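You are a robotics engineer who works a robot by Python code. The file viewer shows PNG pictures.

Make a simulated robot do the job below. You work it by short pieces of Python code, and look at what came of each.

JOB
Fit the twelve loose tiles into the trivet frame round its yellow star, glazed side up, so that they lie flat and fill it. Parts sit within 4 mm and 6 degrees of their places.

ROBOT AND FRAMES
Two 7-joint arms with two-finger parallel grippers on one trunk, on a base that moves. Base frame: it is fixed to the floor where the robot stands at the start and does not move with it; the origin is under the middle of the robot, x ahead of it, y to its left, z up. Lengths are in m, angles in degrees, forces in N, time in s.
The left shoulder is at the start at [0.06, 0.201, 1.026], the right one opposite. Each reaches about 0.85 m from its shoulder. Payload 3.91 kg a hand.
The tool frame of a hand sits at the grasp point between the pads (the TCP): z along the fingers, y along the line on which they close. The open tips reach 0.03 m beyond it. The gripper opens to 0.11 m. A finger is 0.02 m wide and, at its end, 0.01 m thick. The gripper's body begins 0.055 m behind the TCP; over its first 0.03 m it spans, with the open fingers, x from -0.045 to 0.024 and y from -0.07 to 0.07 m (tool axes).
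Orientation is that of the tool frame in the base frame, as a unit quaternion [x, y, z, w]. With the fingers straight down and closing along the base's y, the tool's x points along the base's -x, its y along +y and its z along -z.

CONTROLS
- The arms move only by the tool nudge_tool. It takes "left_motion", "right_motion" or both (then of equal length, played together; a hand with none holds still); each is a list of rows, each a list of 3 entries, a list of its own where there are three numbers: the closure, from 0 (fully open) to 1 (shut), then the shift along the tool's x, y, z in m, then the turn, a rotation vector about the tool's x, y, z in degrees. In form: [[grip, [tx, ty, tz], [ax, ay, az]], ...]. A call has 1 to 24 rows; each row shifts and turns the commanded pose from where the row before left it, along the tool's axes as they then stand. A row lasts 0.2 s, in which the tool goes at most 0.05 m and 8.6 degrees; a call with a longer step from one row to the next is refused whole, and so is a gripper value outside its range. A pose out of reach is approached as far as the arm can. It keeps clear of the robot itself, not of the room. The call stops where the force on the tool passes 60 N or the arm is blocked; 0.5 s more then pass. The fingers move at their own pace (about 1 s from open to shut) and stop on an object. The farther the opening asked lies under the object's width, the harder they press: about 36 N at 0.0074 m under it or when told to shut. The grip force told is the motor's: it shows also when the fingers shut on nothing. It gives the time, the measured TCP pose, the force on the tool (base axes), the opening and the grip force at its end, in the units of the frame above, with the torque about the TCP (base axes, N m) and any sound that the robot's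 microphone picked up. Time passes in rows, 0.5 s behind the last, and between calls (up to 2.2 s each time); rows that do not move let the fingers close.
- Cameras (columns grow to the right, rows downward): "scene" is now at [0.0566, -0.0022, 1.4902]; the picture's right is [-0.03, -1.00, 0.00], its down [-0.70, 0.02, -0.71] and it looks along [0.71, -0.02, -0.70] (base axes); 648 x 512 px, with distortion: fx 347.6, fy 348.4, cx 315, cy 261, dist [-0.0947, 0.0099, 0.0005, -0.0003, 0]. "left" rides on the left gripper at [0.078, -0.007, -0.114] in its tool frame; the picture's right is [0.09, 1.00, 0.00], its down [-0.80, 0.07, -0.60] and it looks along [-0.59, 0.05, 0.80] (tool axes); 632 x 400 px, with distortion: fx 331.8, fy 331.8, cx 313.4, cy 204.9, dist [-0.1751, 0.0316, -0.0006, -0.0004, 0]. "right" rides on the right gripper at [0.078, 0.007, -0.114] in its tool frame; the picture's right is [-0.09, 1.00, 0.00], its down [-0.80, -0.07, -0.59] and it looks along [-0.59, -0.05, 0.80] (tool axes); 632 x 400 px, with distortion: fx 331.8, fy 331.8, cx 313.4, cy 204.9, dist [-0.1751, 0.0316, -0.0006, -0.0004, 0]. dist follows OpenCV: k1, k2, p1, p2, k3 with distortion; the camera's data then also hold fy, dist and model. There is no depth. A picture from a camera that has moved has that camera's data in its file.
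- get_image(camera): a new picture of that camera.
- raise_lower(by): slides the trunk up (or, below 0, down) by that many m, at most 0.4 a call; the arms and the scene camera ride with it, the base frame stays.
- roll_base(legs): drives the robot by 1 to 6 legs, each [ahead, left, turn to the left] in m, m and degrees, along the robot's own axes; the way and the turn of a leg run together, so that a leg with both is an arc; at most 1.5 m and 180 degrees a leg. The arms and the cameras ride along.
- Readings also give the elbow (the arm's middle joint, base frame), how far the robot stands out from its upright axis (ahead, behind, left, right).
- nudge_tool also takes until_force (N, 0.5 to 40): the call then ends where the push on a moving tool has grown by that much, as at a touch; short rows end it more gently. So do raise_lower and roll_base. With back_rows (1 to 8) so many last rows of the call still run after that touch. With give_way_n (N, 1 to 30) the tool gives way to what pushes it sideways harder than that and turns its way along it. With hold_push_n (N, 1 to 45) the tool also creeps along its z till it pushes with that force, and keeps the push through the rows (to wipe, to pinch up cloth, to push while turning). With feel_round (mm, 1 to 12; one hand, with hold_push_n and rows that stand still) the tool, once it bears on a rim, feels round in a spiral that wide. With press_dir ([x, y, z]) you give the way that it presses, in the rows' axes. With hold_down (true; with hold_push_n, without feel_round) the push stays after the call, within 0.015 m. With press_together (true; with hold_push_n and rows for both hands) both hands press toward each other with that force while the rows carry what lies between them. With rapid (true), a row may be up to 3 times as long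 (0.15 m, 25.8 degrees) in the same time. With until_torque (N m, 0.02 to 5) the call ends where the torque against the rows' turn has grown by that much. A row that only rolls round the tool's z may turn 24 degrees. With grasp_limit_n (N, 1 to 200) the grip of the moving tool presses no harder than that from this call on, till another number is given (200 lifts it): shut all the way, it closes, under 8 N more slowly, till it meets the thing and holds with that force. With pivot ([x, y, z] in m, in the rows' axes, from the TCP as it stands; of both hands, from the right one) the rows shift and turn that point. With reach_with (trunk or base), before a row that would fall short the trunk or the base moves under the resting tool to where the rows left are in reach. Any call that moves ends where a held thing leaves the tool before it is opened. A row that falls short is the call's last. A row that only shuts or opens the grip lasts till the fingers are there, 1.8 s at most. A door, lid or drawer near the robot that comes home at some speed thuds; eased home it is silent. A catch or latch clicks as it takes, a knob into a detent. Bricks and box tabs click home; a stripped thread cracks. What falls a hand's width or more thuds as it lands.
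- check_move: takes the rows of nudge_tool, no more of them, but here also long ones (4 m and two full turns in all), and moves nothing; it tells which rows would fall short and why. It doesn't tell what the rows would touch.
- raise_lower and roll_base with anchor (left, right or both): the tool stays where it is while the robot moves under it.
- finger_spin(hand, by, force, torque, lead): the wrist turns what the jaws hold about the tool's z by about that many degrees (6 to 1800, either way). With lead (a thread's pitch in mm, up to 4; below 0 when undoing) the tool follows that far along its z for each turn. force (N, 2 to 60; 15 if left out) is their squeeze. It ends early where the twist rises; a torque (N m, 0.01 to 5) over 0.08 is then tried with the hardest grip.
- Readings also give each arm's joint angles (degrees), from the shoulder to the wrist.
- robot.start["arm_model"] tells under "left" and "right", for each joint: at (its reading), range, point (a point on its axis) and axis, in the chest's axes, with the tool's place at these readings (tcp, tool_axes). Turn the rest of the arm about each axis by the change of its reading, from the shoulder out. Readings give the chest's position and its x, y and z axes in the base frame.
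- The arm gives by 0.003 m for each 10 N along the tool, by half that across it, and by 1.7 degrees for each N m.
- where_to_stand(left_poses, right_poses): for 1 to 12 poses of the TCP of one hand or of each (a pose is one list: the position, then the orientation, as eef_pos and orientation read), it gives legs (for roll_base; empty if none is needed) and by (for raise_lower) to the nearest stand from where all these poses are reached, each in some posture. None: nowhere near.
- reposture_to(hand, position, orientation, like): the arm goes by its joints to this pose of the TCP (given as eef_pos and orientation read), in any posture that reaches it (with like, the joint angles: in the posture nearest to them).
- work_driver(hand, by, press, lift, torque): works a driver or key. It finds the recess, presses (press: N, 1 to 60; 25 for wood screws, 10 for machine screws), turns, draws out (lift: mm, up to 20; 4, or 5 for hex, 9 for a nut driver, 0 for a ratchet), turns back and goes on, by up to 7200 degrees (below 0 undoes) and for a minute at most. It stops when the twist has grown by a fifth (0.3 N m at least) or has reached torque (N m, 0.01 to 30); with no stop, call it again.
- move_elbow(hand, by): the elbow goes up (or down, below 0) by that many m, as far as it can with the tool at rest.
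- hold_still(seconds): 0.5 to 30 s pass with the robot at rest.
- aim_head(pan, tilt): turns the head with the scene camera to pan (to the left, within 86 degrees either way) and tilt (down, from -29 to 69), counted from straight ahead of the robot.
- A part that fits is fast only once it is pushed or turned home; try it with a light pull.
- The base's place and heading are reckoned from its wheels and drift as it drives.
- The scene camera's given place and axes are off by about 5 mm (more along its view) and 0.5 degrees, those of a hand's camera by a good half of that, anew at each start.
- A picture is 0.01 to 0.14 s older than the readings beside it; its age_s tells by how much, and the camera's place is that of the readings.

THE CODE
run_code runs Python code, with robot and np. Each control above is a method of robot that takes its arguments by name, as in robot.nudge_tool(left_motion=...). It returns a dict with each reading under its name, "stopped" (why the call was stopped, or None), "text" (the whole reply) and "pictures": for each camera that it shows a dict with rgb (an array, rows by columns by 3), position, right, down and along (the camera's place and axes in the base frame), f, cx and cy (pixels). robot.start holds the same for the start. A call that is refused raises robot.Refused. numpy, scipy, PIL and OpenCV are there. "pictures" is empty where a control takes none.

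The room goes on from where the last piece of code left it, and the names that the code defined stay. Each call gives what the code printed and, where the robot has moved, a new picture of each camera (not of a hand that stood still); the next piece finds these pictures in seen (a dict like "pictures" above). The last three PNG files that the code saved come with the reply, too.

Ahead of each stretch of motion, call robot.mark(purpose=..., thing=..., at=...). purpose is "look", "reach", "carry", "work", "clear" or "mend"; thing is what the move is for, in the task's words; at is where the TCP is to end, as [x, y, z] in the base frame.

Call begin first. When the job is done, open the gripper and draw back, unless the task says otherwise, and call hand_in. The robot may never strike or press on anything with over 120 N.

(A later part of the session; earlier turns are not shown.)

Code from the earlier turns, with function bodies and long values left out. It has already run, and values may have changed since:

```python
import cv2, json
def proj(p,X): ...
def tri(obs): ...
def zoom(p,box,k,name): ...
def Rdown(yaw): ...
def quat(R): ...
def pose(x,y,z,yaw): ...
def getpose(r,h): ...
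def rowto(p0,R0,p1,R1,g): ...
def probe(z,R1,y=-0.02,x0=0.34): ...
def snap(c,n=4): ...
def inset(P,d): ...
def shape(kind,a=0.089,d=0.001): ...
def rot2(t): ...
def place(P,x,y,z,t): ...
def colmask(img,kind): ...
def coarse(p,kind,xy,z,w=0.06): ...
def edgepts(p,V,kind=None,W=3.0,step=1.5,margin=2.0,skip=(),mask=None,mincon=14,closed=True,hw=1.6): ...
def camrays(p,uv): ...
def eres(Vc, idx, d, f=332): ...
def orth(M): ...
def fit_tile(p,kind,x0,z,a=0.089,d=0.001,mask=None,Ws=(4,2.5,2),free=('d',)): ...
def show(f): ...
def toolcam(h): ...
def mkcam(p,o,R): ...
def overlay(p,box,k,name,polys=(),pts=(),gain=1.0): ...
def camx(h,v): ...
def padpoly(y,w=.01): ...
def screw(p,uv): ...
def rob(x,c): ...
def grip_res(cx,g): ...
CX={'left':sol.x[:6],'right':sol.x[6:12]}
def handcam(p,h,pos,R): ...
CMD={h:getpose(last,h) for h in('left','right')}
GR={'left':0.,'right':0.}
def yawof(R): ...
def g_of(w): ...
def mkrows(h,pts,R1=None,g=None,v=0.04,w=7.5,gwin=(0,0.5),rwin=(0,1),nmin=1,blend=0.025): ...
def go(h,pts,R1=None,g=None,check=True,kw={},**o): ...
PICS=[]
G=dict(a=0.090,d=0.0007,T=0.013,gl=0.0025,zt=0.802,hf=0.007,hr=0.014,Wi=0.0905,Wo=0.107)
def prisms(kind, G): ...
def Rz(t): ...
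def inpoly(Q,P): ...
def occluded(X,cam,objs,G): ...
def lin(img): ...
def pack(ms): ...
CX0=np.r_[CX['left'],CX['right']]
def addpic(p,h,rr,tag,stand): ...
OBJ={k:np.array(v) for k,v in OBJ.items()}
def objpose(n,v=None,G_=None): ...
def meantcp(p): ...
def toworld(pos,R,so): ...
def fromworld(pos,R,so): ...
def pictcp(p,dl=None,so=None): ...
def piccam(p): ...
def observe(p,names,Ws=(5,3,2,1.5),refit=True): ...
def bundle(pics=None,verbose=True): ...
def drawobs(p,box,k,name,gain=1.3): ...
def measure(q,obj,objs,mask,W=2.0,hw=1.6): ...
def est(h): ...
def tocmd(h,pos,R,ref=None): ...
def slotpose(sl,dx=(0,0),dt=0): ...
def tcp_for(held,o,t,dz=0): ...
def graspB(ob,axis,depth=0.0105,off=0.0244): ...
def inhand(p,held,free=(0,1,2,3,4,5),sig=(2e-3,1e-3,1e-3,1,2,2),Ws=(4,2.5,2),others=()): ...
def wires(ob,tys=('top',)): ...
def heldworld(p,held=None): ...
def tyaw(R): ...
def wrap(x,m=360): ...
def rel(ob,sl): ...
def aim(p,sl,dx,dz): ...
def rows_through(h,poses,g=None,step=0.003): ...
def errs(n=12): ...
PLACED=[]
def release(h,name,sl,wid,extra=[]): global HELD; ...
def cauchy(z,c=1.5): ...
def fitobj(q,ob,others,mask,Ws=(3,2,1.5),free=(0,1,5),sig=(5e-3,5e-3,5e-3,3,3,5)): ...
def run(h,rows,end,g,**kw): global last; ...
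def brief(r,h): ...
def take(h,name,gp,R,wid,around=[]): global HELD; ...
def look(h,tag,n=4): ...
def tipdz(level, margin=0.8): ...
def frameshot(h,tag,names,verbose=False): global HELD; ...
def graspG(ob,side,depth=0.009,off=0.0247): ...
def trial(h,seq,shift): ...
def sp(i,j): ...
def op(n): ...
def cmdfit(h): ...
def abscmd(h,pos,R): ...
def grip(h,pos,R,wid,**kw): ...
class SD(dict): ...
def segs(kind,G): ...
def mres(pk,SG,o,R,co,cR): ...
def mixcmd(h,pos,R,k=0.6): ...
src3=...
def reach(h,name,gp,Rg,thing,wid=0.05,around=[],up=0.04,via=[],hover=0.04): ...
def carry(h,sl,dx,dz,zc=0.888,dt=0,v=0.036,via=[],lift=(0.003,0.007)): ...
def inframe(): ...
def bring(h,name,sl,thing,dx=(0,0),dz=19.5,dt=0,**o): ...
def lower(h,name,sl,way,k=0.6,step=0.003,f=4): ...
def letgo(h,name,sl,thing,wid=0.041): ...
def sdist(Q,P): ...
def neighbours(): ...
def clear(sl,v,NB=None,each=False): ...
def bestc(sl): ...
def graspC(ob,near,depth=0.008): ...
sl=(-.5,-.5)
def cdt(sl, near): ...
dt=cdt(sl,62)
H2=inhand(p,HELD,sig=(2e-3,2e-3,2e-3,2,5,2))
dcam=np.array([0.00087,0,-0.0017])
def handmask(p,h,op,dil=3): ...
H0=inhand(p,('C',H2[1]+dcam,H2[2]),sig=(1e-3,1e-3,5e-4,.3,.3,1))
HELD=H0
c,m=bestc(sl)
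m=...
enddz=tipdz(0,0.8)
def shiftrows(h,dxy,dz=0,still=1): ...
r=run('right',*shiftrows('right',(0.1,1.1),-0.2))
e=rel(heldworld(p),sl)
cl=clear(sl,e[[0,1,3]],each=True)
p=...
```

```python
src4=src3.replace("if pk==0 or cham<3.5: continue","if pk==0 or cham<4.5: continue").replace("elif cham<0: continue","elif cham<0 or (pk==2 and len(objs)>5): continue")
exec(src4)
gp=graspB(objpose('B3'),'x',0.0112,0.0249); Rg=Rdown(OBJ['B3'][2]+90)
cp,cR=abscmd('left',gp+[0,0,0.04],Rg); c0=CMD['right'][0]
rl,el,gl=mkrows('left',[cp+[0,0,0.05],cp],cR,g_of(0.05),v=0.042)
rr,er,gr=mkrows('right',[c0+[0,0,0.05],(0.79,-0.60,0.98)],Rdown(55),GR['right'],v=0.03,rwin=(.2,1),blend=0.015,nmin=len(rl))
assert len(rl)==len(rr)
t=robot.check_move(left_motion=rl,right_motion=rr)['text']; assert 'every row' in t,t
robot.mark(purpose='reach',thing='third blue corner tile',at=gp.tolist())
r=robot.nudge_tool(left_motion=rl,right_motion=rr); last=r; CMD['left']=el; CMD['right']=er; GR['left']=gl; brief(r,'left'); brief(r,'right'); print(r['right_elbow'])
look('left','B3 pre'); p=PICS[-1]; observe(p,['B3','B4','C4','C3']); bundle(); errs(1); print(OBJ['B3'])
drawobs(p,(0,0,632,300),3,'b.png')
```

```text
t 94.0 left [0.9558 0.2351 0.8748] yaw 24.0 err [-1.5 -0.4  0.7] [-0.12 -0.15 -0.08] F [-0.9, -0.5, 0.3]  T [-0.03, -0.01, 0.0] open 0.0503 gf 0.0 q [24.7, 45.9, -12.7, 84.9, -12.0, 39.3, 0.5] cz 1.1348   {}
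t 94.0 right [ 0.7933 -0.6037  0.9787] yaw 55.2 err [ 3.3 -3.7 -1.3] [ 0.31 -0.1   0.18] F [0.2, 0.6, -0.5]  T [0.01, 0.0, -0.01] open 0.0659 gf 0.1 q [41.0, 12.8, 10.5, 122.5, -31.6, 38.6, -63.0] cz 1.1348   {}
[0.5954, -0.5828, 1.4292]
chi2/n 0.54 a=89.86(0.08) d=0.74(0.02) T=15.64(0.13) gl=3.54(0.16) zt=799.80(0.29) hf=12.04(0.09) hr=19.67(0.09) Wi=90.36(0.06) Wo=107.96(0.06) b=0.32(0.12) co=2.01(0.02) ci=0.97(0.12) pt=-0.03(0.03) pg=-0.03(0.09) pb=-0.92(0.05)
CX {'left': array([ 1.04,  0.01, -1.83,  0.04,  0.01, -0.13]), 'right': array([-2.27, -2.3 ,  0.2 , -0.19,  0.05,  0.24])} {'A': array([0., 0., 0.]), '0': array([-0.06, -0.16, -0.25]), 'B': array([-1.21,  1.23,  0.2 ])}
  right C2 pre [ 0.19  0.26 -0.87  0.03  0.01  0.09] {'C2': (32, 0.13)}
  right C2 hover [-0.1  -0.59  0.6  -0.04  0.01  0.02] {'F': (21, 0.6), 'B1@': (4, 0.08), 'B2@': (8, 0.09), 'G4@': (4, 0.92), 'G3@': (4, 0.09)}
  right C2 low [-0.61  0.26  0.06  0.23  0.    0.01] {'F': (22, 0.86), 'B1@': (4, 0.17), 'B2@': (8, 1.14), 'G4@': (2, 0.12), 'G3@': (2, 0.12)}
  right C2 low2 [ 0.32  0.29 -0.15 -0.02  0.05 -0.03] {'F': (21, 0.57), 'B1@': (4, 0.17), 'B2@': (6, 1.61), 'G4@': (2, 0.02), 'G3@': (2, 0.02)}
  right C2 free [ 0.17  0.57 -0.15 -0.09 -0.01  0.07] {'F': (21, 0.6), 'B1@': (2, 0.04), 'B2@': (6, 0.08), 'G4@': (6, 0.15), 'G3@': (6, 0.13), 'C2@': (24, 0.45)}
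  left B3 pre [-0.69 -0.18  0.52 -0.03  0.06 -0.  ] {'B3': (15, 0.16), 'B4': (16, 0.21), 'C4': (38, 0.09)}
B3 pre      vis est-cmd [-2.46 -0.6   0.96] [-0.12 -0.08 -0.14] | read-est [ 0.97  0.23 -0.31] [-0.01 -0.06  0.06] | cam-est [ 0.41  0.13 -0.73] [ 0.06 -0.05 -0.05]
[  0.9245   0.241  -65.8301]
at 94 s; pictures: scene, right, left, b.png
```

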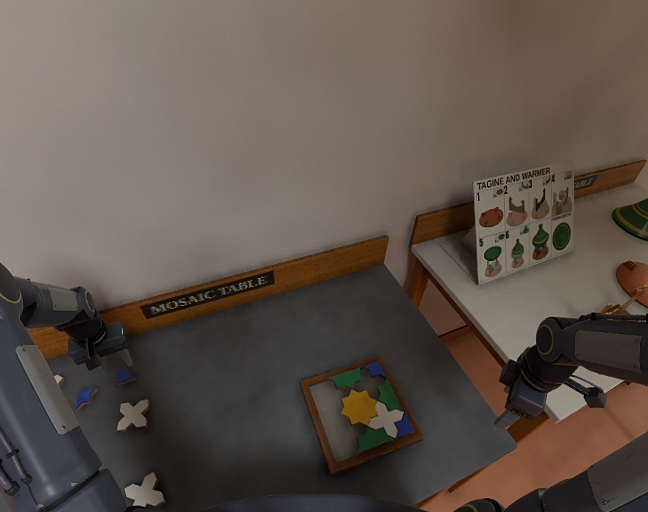

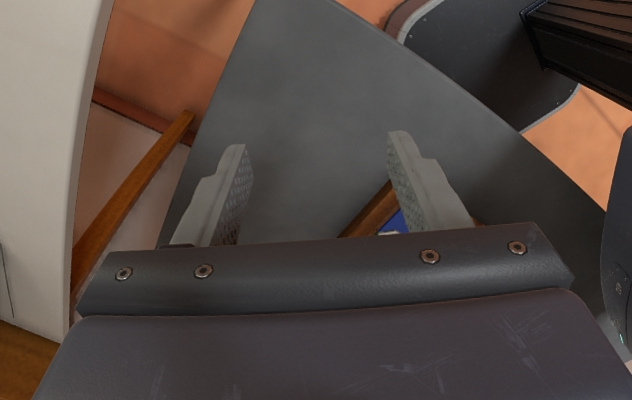

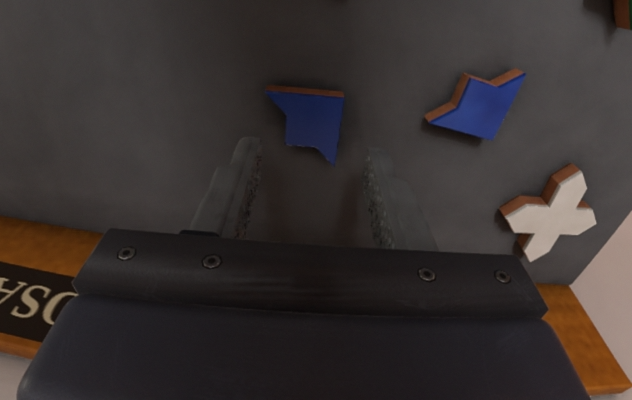

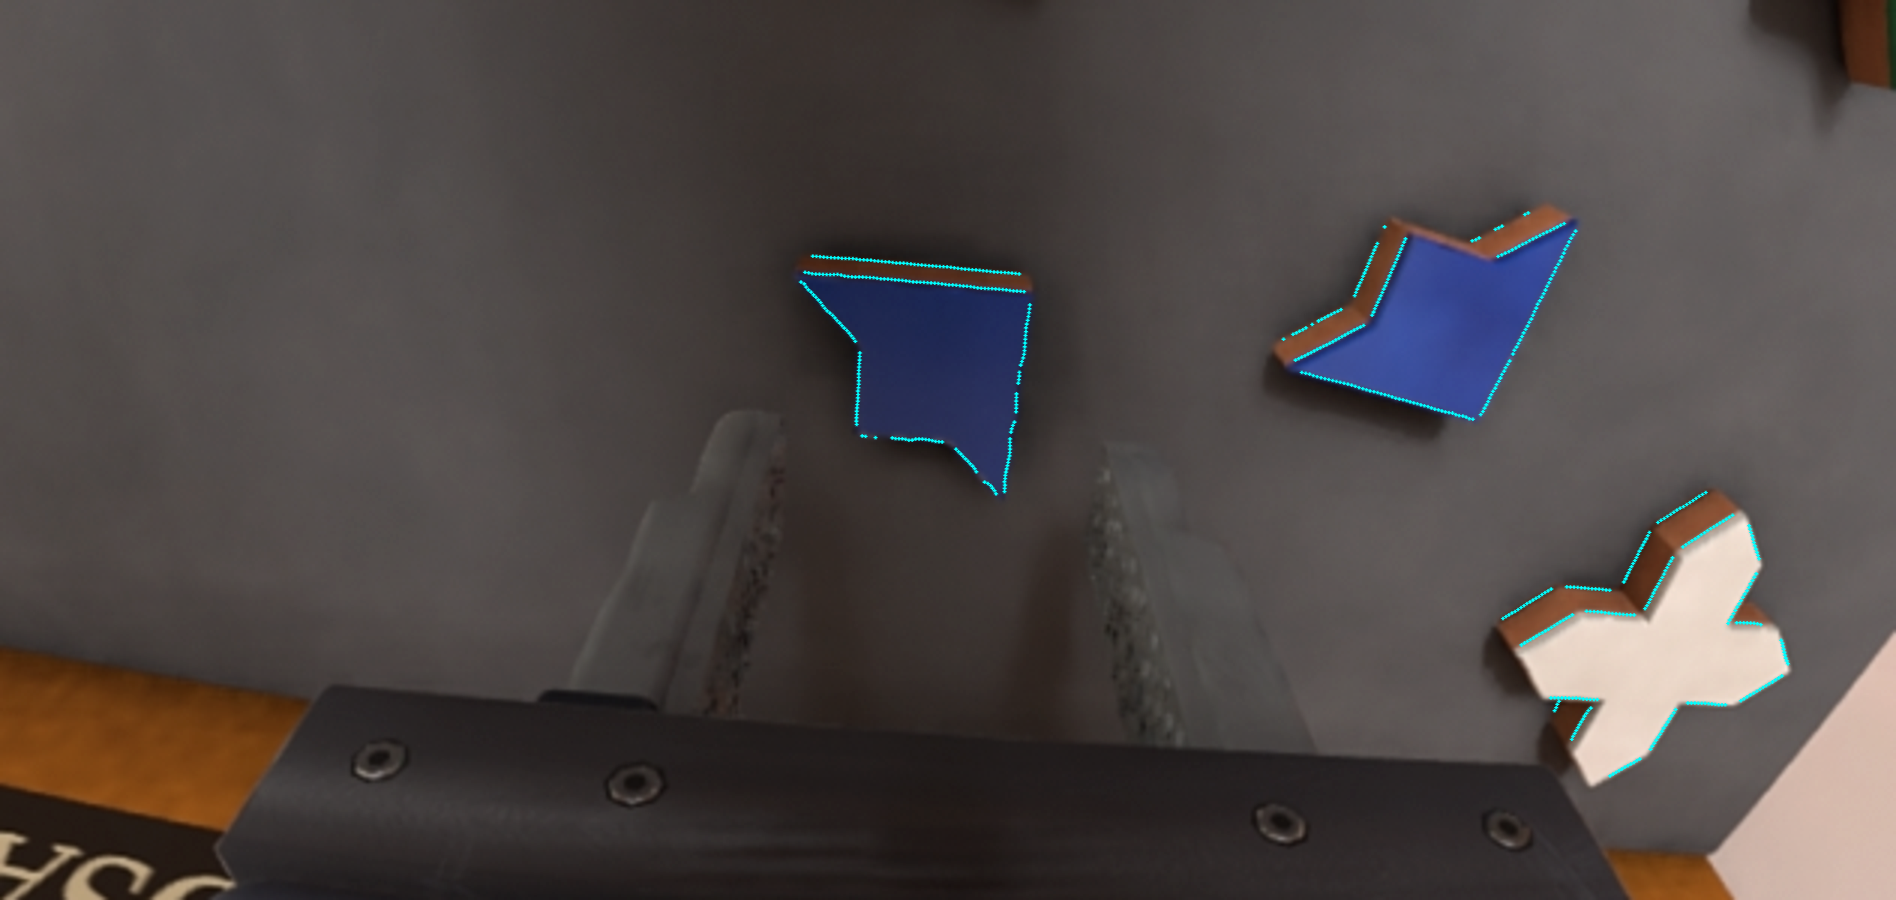

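```python
gp=graspB(objpose('B3'),'x',0.0112,0.0249)
p=take('left','B3',gp,Rdown(OBJ['B3'][2]+90),0.0265,['B4','C4']); H0=HELD
assert abs(last['left_opening']-0.0304)<0.0008 and HELD[1][2]<0.0212
sl=(-1,1); p=bring('left','B3',sl,'third blue corner tile',dx=(0.3,0),dz=19,v=0.043)
for m,s_ in PLACED: print(m,rel(objpose(m),s_))
```

```text
t 95.9 left [0.9583 0.2347 0.835 ] yaw 24.0 err [-0.7 -1.   1.5] [-0.17 -0.11 -0.03] F [0.4, -0.2, 0.2] [0.07, 0.13, -0.22] T [-0.02, -0.01, 0.01] open 0.0304 gf 14.4 q [26.2, 51.4, -12.4, 82.6, -11.7, 35.9, 0.4] cz 1.1348   {}
pred [25.63   15.7868 19.2523]
in hand [24.98 15.75 19.6 ] up [ 0.26 -0.14] yaw -89.75 rms 0.14 n 14 sd [0.0002 0.0001 0.0003 0.277  0.3102 0.1178]
B3 pre      vis est-cmd [-2.15 -0.49  0.94] [-0.11 -0.09 -0.14] | read-est [ 0.65  0.11 -0.29] [-0.01 -0.05  0.06] | cam-est [ 0.1   0.01 -0.71] [ 0.05 -0.04 -0.06]
B3 held     vis est-cmd [-1.42 -0.13  1.31] [-0.15 -0.13 -0.02] | read-est [ 0.68 -0.86  0.22] [-0.02  0.02 -0.01] | cam-est [ 0.84  1.47 -0.3 ] [-0.02 -0.05  0.05]
t 101.0 left [ 0.7759 -0.2875  0.8664] yaw 17.6 err [-2.1 -0.2  1.8] [-0.16  0.04  0.08] F [-0.5, -0.2, -0.5]  T [0.0, 0.01, 0.0] open 0.0301 gf 17.3 q [-57.7, 63.4, -14.7, 113.3, 0.8, 19.3, 66.8] cz 1.1362   {}
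B3 hover dl [-0.7   0.1  -0.25 -0.08  0.06  0.  ] {'F': (21, 0.2), 'B2@': (6, 1.34), 'G4@': (13, 0.13), 'G3@': (2, 0.17), 'C2@': (16, 0.1)}
in hand [25.08 15.81 19.69] up [ 0.22 -0.21] yaw -89.77 rms 0.14 n 14 sd [0.0001 0.0001 0.0001 0.1925 0.243  0.1142]
B3 hover    vis est-cmd [-2.08 -0.36  1.26] [-0.29  0.08  0.01] | read-est [0.01 0.13 0.55] [ 0.13 -0.03  0.08] | cam-est [ 1.38 -0.33 -0.06] [ 0.03 -0.09 -0.08]
HOVER [-0.59  0.26 18.64  0.02]
B1@ [ 0.26 -0.74  0.   -0.51]
B2@ [-0.04 -0.78  0.   -0.11]
G4@ [-0.75  1.39  0.    0.04]
G3@ [-1.07 -0.55  0.   -0.21]
G2@ [ 0.42 -0.56  0.   -0.12]
C2@ [-0.22  0.51  0.    0.55]
at 101 s; pictures: scene, left, a.png
```

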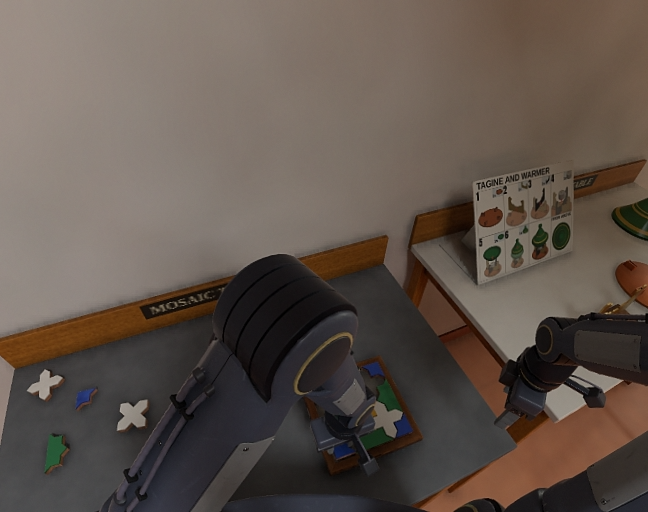

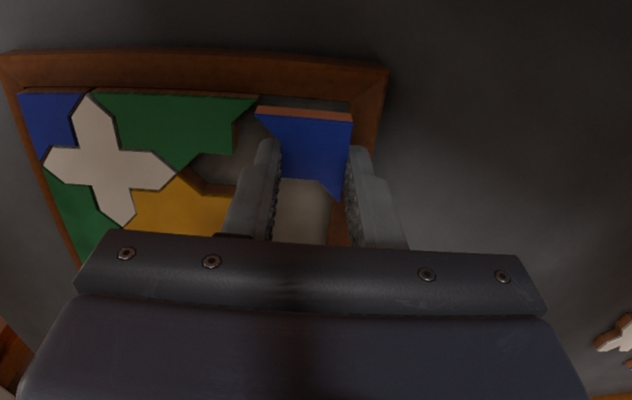

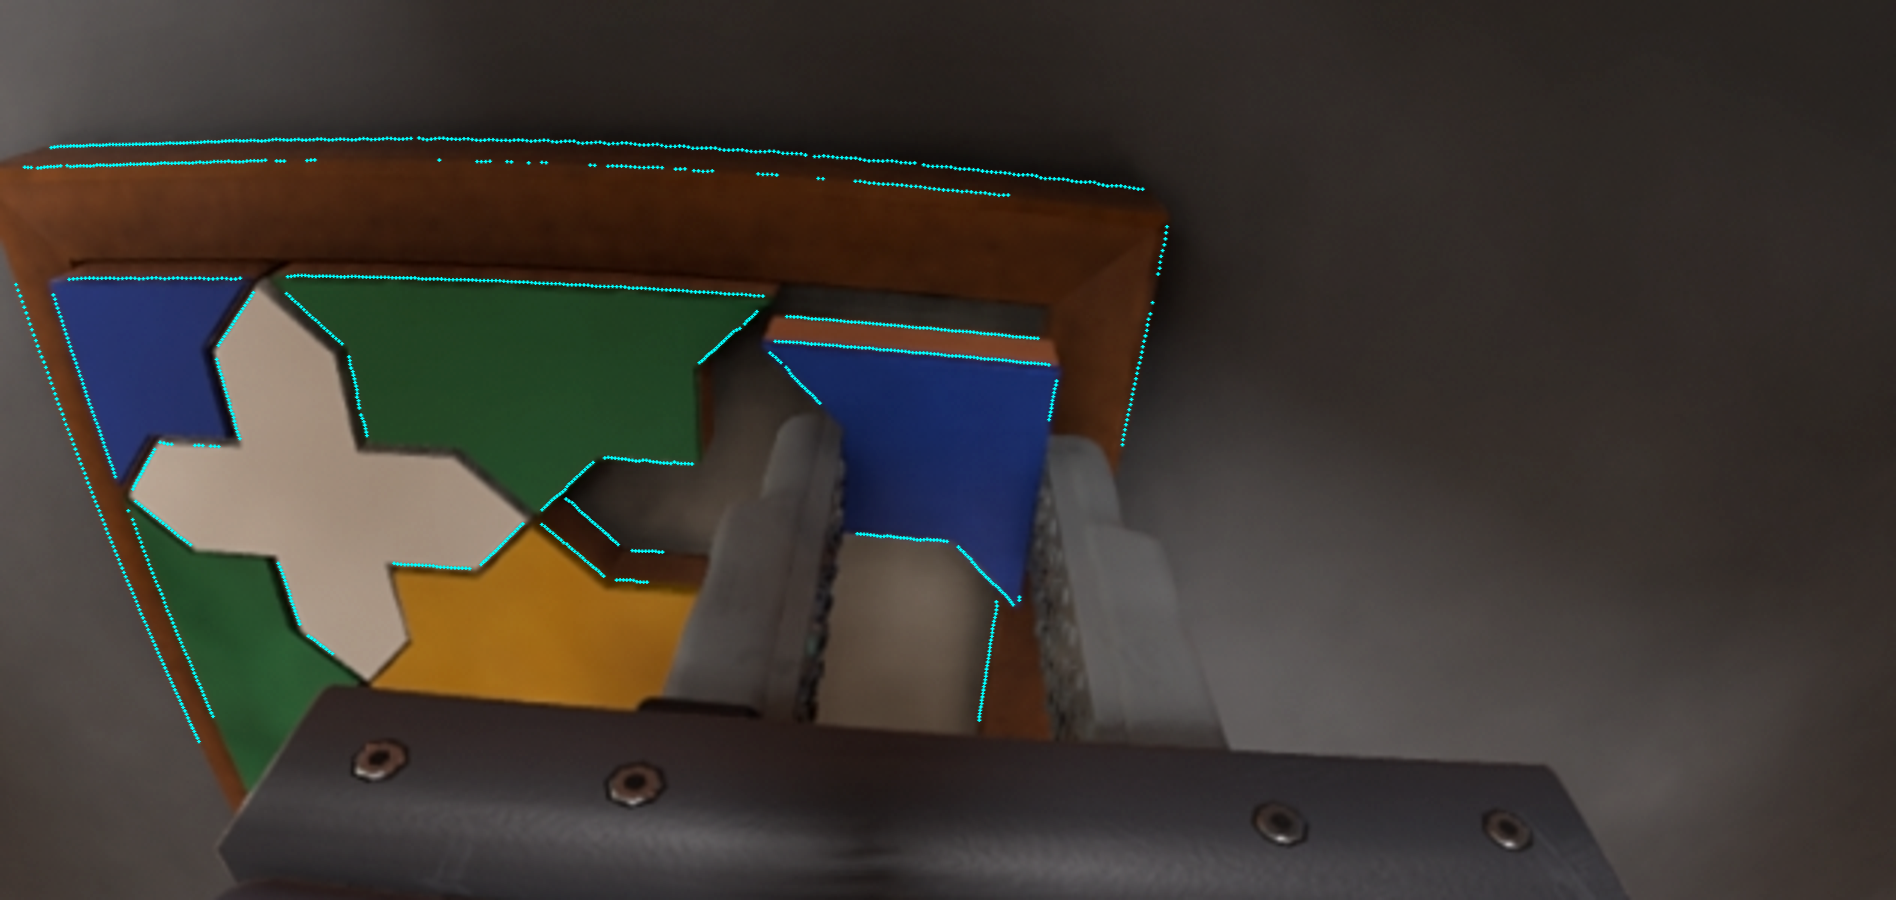

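```python
enddz=tipdz(-8.0,0.9)
p=lower('left','B3',sl,[((0.1,0.1),16),((0.1,0),6.0),((-0.9,1.1),enddz)])
e=rel(heldworld(p),sl)
if e[2]<6 and e[0]<0.3 and e[1]>0: p=letgo('left','B3',sl,'third blue corner tile')
```

```text
t 102.7 left [ 0.7751 -0.2866  0.8525] yaw 17.6 err [-2.2 -0.   3.4] [-0.16 -0.09  0.09] F [0.1, -1.4, 0.8]  T [0.0, -0.03, 0.0] open 0.0301 gf 16.5 q [-57.1, 65.8, -14.5, 113.0, 0.9, 17.1, 66.6] cz 1.1363   {}
B3 low dl [ 0.21 -0.26  0.05 -0.1   0.04 -0.04] {'F': (21, 0.21), 'B2@': (6, 1.21), 'G4@': (17, 0.18), 'G3@': (2, 0.18), 'C2@': (14, 0.06)}
in hand [25.15 15.74 19.63] up [ 0.17 -0.17] yaw -89.83 rms 0.14 n 11 sd [0.0001 0.0001 0.0001 0.1951 0.2458 0.1188]
B3 low      vis est-cmd [-1.8  -0.28  2.43] [-0.29 -0.02 -0.  ] | read-est [-0.38  0.25  1.02] [ 0.13 -0.07  0.09] | cam-est [-0.04  0.26 -1.12] [ 0.08 -0.   -0.02]
LOW [-0.79  1.02  4.26  0.06] aim ((-0.9, 1.1), np.float64(3.2059766234471243))
t 103.5 left [ 0.7733 -0.2859  0.8505] yaw 17.6 err [-4.   0.7  1.4] [-0.06  0.04  0.09] F [-0.3, -0.3, 0.2] [0.42, -0.76, 1.19] T [0.0, 0.04, -0.03] open 0.0411 gf 0.2 q [-57.1, 66.0, -14.5, 113.0, 0.9, 17.0, 66.6] cz 1.1362   {}
B3 free dl [ 0.08 -0.88 -0.05 -0.07  0.02 -0.07] {'F': (17, 0.3), 'B2@': (4, 0.13), 'G4@': (17, 0.15), 'G3@': (2, 0.16), 'C2@': (14, 0.06), 'B3@': (12, 0.11)}
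B3 free     vis est-cmd [-2.4   0.56  1.27] [-0.17  0.01 -0.01] | read-est [-1.58  0.12  0.18] [0.11 0.03 0.1 ] | cam-est [ 1.42  1.64 -0.07] [ 0.04 -0.07  0.04]
B1@ [ 0.24 -0.73  0.   -0.51] 
B2@ [-0.02 -0.76  0.   -0.11] seen
G4@ [-0.72  1.4   0.    0.05] seen
G3@ [-1.06 -0.56  0.   -0.21] seen
G2@ [ 0.42 -0.56  0.   -0.13] 
C2@ [-0.22  0.54  0.    0.57] seen
B3@ [-0.41  0.39  0.   -0.18] seen
free fit [-0.18  0.46 -0.41 -0.25] tilt [-0.1  0.3] 0.23038370960553495 [0.0003 0.0002 0.0006 0.6414 0.571  0.1541]
at 104 s; pictures: scene, left, a.png
```

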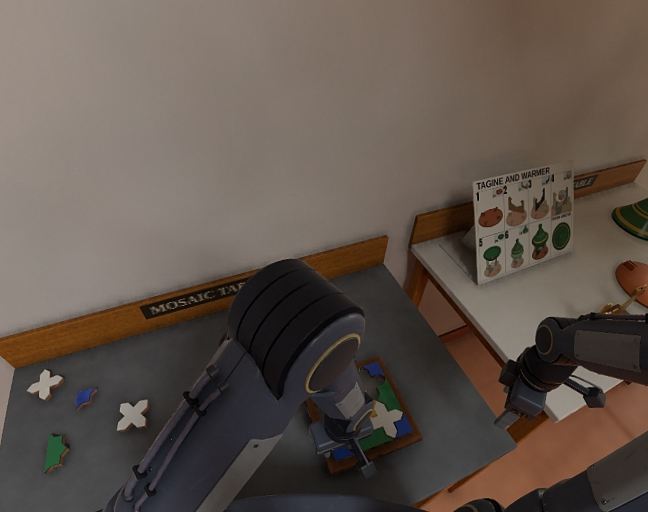

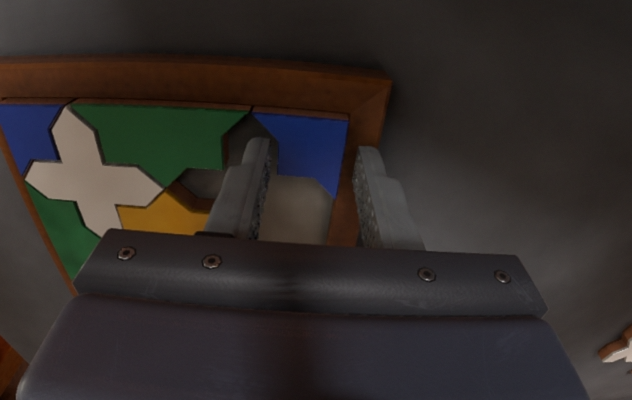

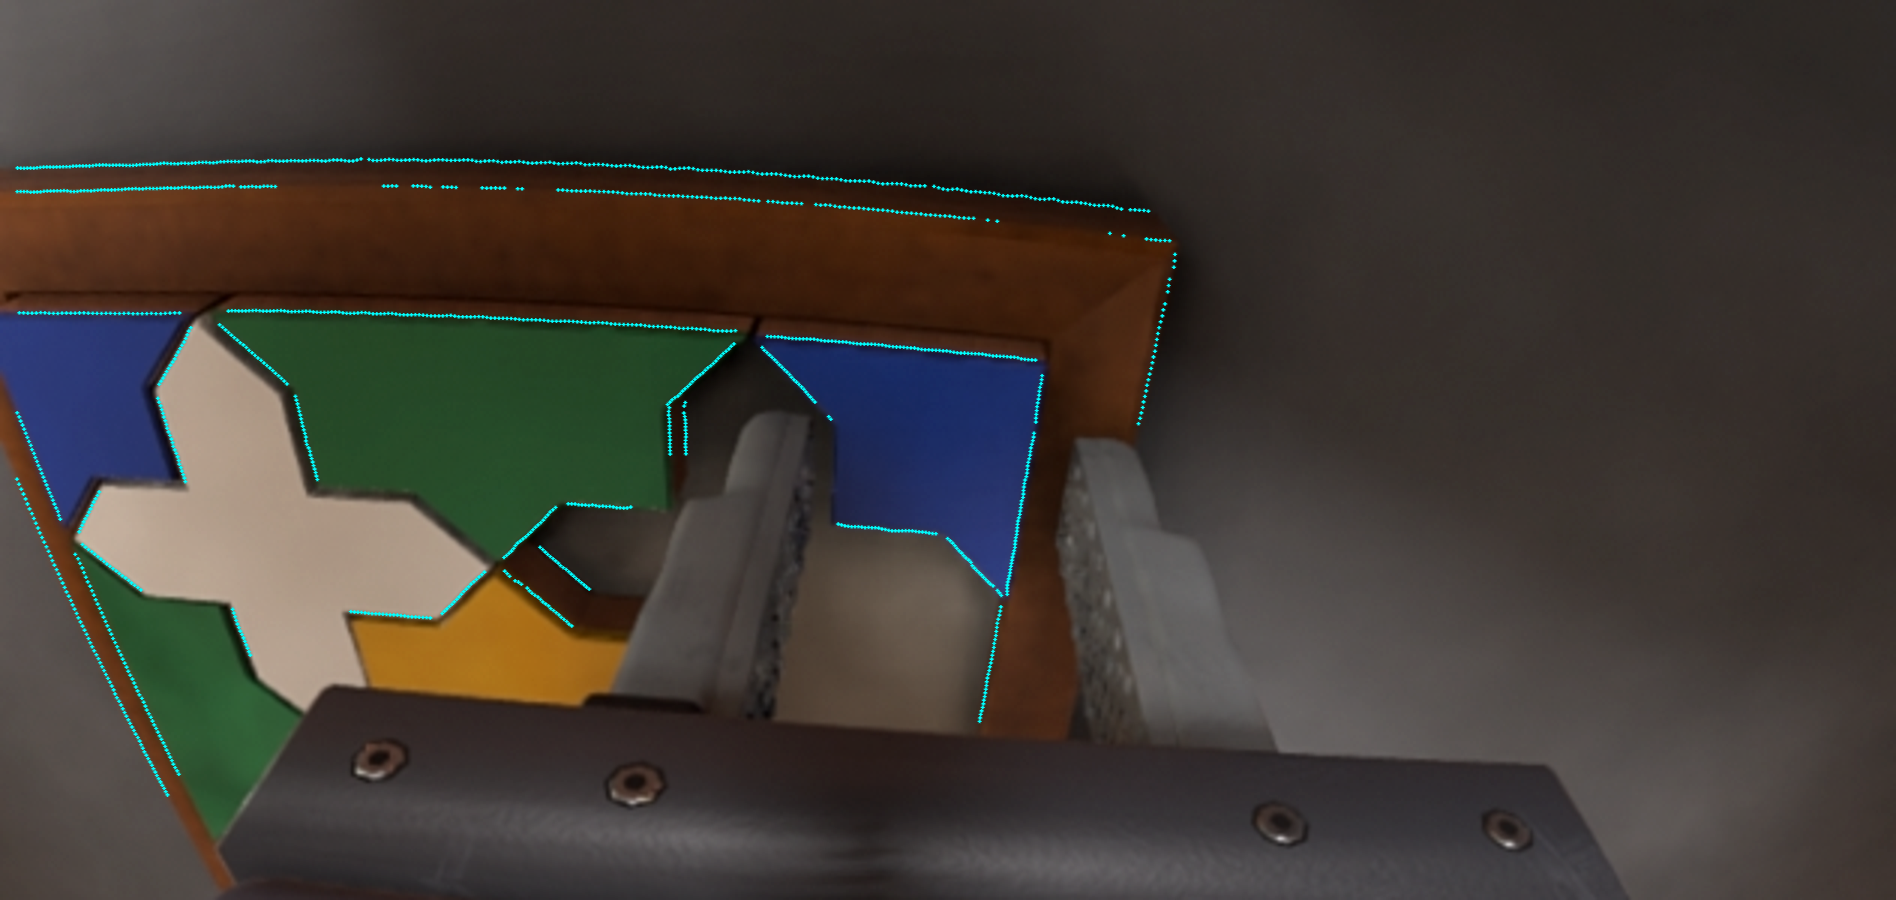

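```python
gp=graspB(objpose('B4'),'y',0.0112,0.0247); Rg=Rdown(OBJ['B4'][2]+180); old=OBJ['B4'].copy()
p=reach('left','B4',gp,Rg,'fourth blue corner tile',around=['C4','C3'])
assert 'B4' in p['obs'] and np.linalg.norm(OBJ['B4'][:2]-old[:2])<0.003
gp=graspB(objpose('B4'),'y',0.0114,0.0247)
p=take('left','B4',gp,Rdown(OBJ['B4'][2]+180),0.0265,['C4','C3']); H0=HELD
```

```text
t 108.1 left [0.8841 0.3076 0.8748] yaw 16.4 err [-2.  -2.3  1.3] [-0.09  0.06 -0.03] F [0.1, -0.6, 0.3]  T [-0.01, -0.02, 0.01] open 0.0502 gf 0.1 q [40.2, 41.0, -6.6, 87.7, -15.8, 38.2, -16.3] cz 1.1346   {}
B4 [   0.9002    0.333  -163.3892] {'B4': (18, 0.17), 'C4': (14, 0.11), 'C3': (22, 0.29)}
B4 pre      vis est-cmd [-2.21 -2.27  1.32] [-0.13  0.02 -0.11] | read-est [ 0.24 -0.08  0.02] [0.04 0.04 0.08] | cam-est [-0.36  0.63 -0.96] [-0.07 -0.02 -0.03]
t 110.4 left [0.8832 0.3103 0.834 ] yaw 16.4 err [-3.4 -0.8  1.1] [-0.13  0.15 -0.03] F [0.3, 0.5, 0.7] [0.02, 0.05, -0.22] T [-0.01, 0.0, 0.01] open 0.0304 gf 17.8 q [41.5, 46.6, -6.9, 85.7, -15.8, 34.4, -16.6] cz 1.1346   {}
pred [-25.9538  15.539   18.4693]
in hand [-26.46  15.82  19.  ] up [ 0.14 -0.13] yaw 0.13 rms 0.27 n 12 sd [0.0002 0.0001 0.0003 0.2865 0.425  0.2719]
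B4 pre      vis est-cmd [-2.16 -2.15  1.3 ] [-0.13  0.02 -0.11] | read-est [ 0.19 -0.2   0.04] [0.04 0.04 0.08] | cam-est [-0.4   0.52 -0.94] [-0.08 -0.02 -0.03]
B4 held     vis est-cmd [-3.19 -1.45  1.01] [-0.19  0.14 -0.11] | read-est [-0.2   0.7   0.08] [0.06 0.02 0.09] | cam-est [ 0.59  0.38 -0.77] [-0.08 -0.04 -0.07]
at 110 s; pictures: scene, left, b.png, a.png
```

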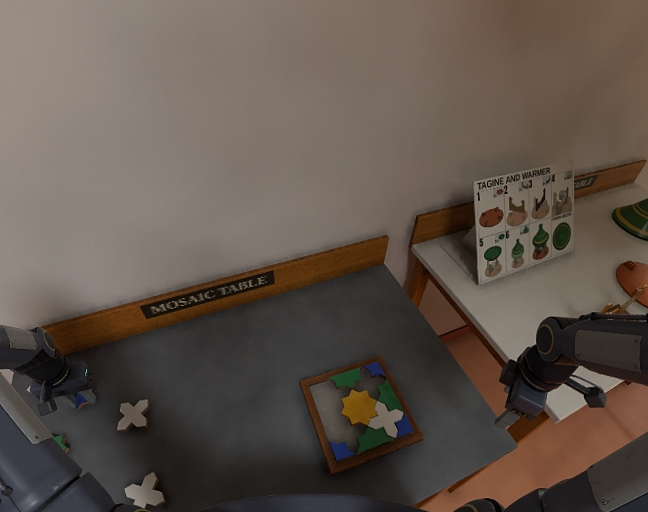

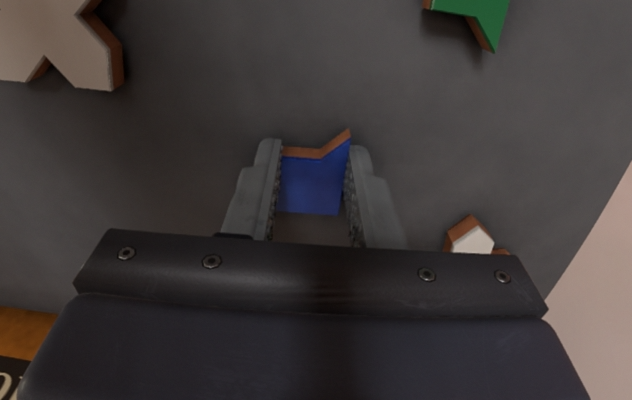

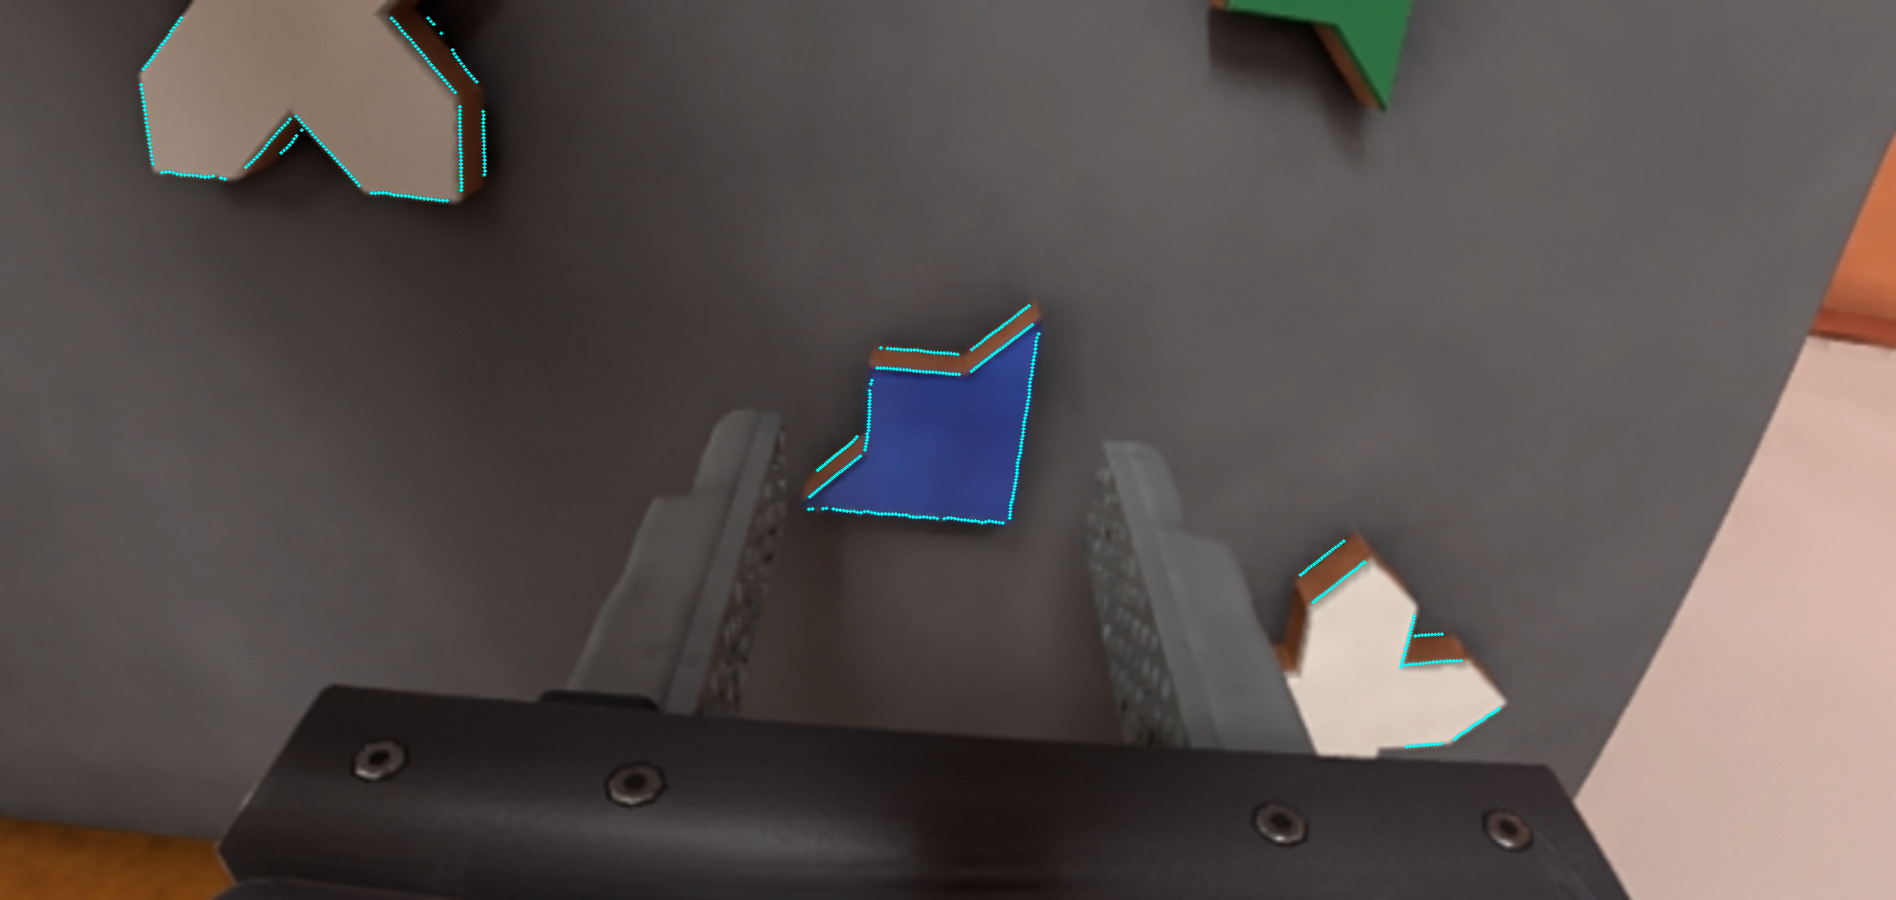

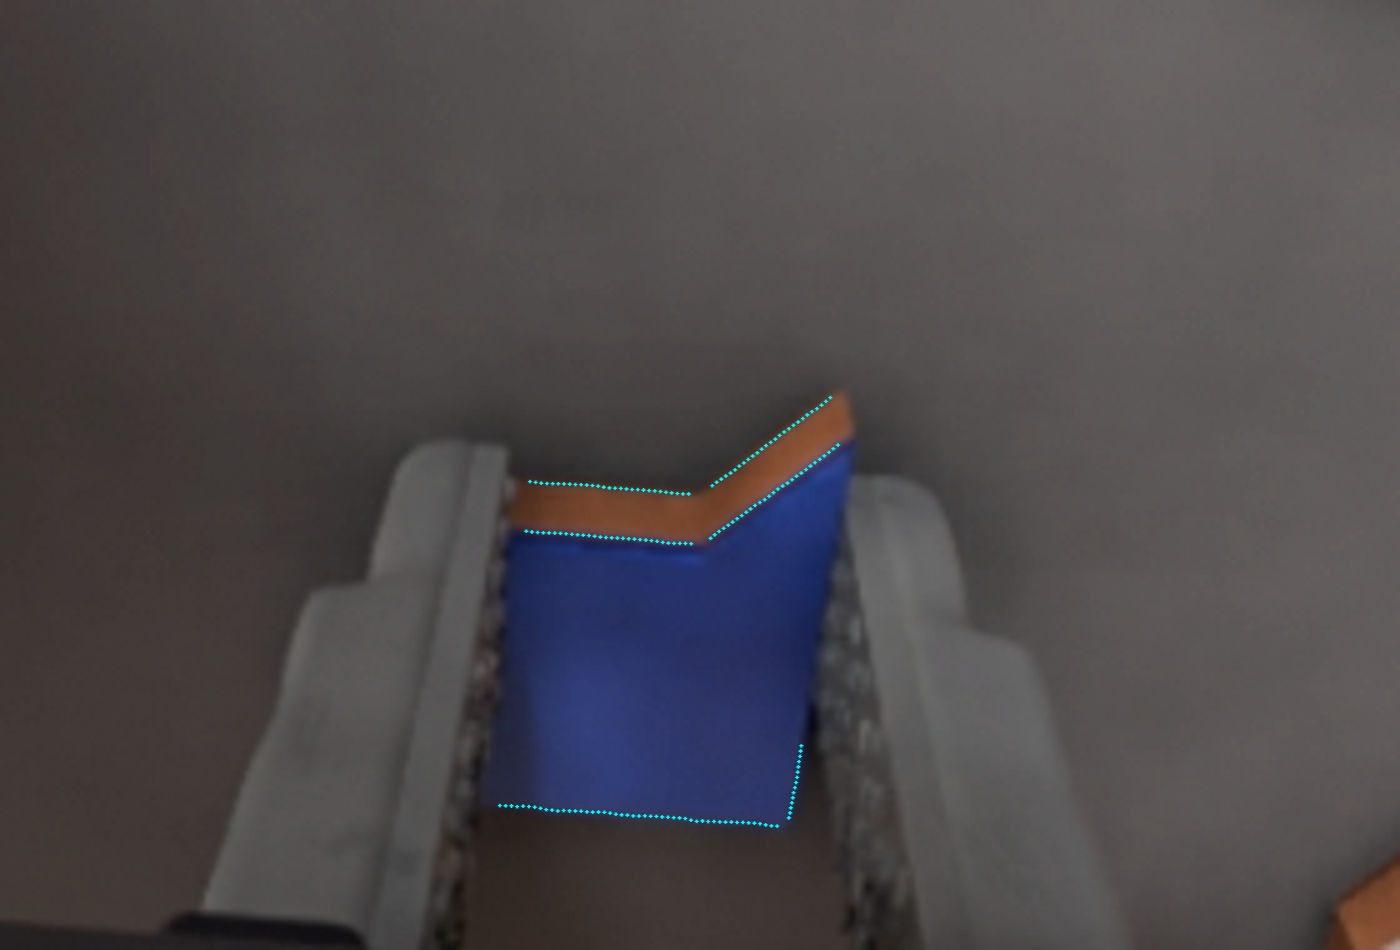

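```python
sl=(1,1); tp1,tR1=tcp_for(HELD,*slotpose(sl),dz=0.004)
robot.mark(purpose='carry',thing='fourth blue corner tile',at=tp1.tolist())
r=go('left',[CMD['left'][0]+[0,0,0.010]],v=0.004); assert not r['stopped']
look('left','B4 lifted'); p=PICS[-1]; H2=inhand(p,HELD,sig=(2e-3,2e-3,2e-3,2,5,2)); p['held']=HELD
d_=np.abs(p['fl'][125:220,280:345].mean(2)/p['fl'][125:220,280:345].mean()-PICS[-2]['fl'][125:220,280:345].mean(2)/PICS[-2]['fl'][125:220,280:345].mean()).mean(); print('diff',d_)
assert np.linalg.norm(H2[1]-HELD[1])<0.0015
p=bring('left','B4',sl,'fourth blue corner tile',dx=(0,0),dz=19,v=0.043,lift=(0.008,))
```

```text
t 111.7 left [0.8844 0.3096 0.8447] yaw 16.4 err [-2.2 -1.5  1.8] [-0.13  0.15 -0.03] F [0.1, 0.3, 0.2]  T [0.0, 0.02, -0.01] open 0.0304 gf 17.0 q [41.1, 45.2, -6.8, 85.9, -15.7, 35.6, -16.6] cz 1.1346   {}
in hand [-27.12  16.14  20.02] up [ 0.95 -0.26] yaw -0.21 rms 0.07 n 12 sd [0.0003 0.0001 0.0005 0.9419 0.8697 0.525 ]
diff 0.034693528
t 116.7 left [ 0.8985 -0.2481  0.8644] yaw 17.5 err [-2.4  0.9  0.7] [-0.15  0.42  0.08] F [1.0, -0.1, 0.2]  T [-0.02, -0.01, 0.01] open 0.0304 gf 17.7 q [-39.1, 63.6, -14.0, 98.5, -8.8, 29.7, 57.8] cz 1.1355   {}
B4 hover dl [-0.25 -0.46  0.53 -0.03 -0.1  -0.01] {'F': (28, 0.66), 'B1@': (20, 0.16), 'G3@': (14, 0.29), 'G2@': (21, 0.3), 'C2@': (2, 0.13)}
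in hand [-26.56  15.78  19.08] up [ 0.16 -0.19] yaw 0.15 rms 0.31 n 12 sd [0.0001 0.0001 0.0001 0.1926 0.2793 0.2185]
B4 hover    vis est-cmd [-1.79 -0.14  1.5 ] [-0.22  0.23  0.01] | read-est [-0.56  1.05 -0.79] [0.07 0.19 0.07] | cam-est [ 1.06 -0.12 -0.27] [-0.    0.01 -0.05]
HOVER [ 0.26  0.44 18.57 -0.01]
at 117 s; pictures: scene, left, a.png
```

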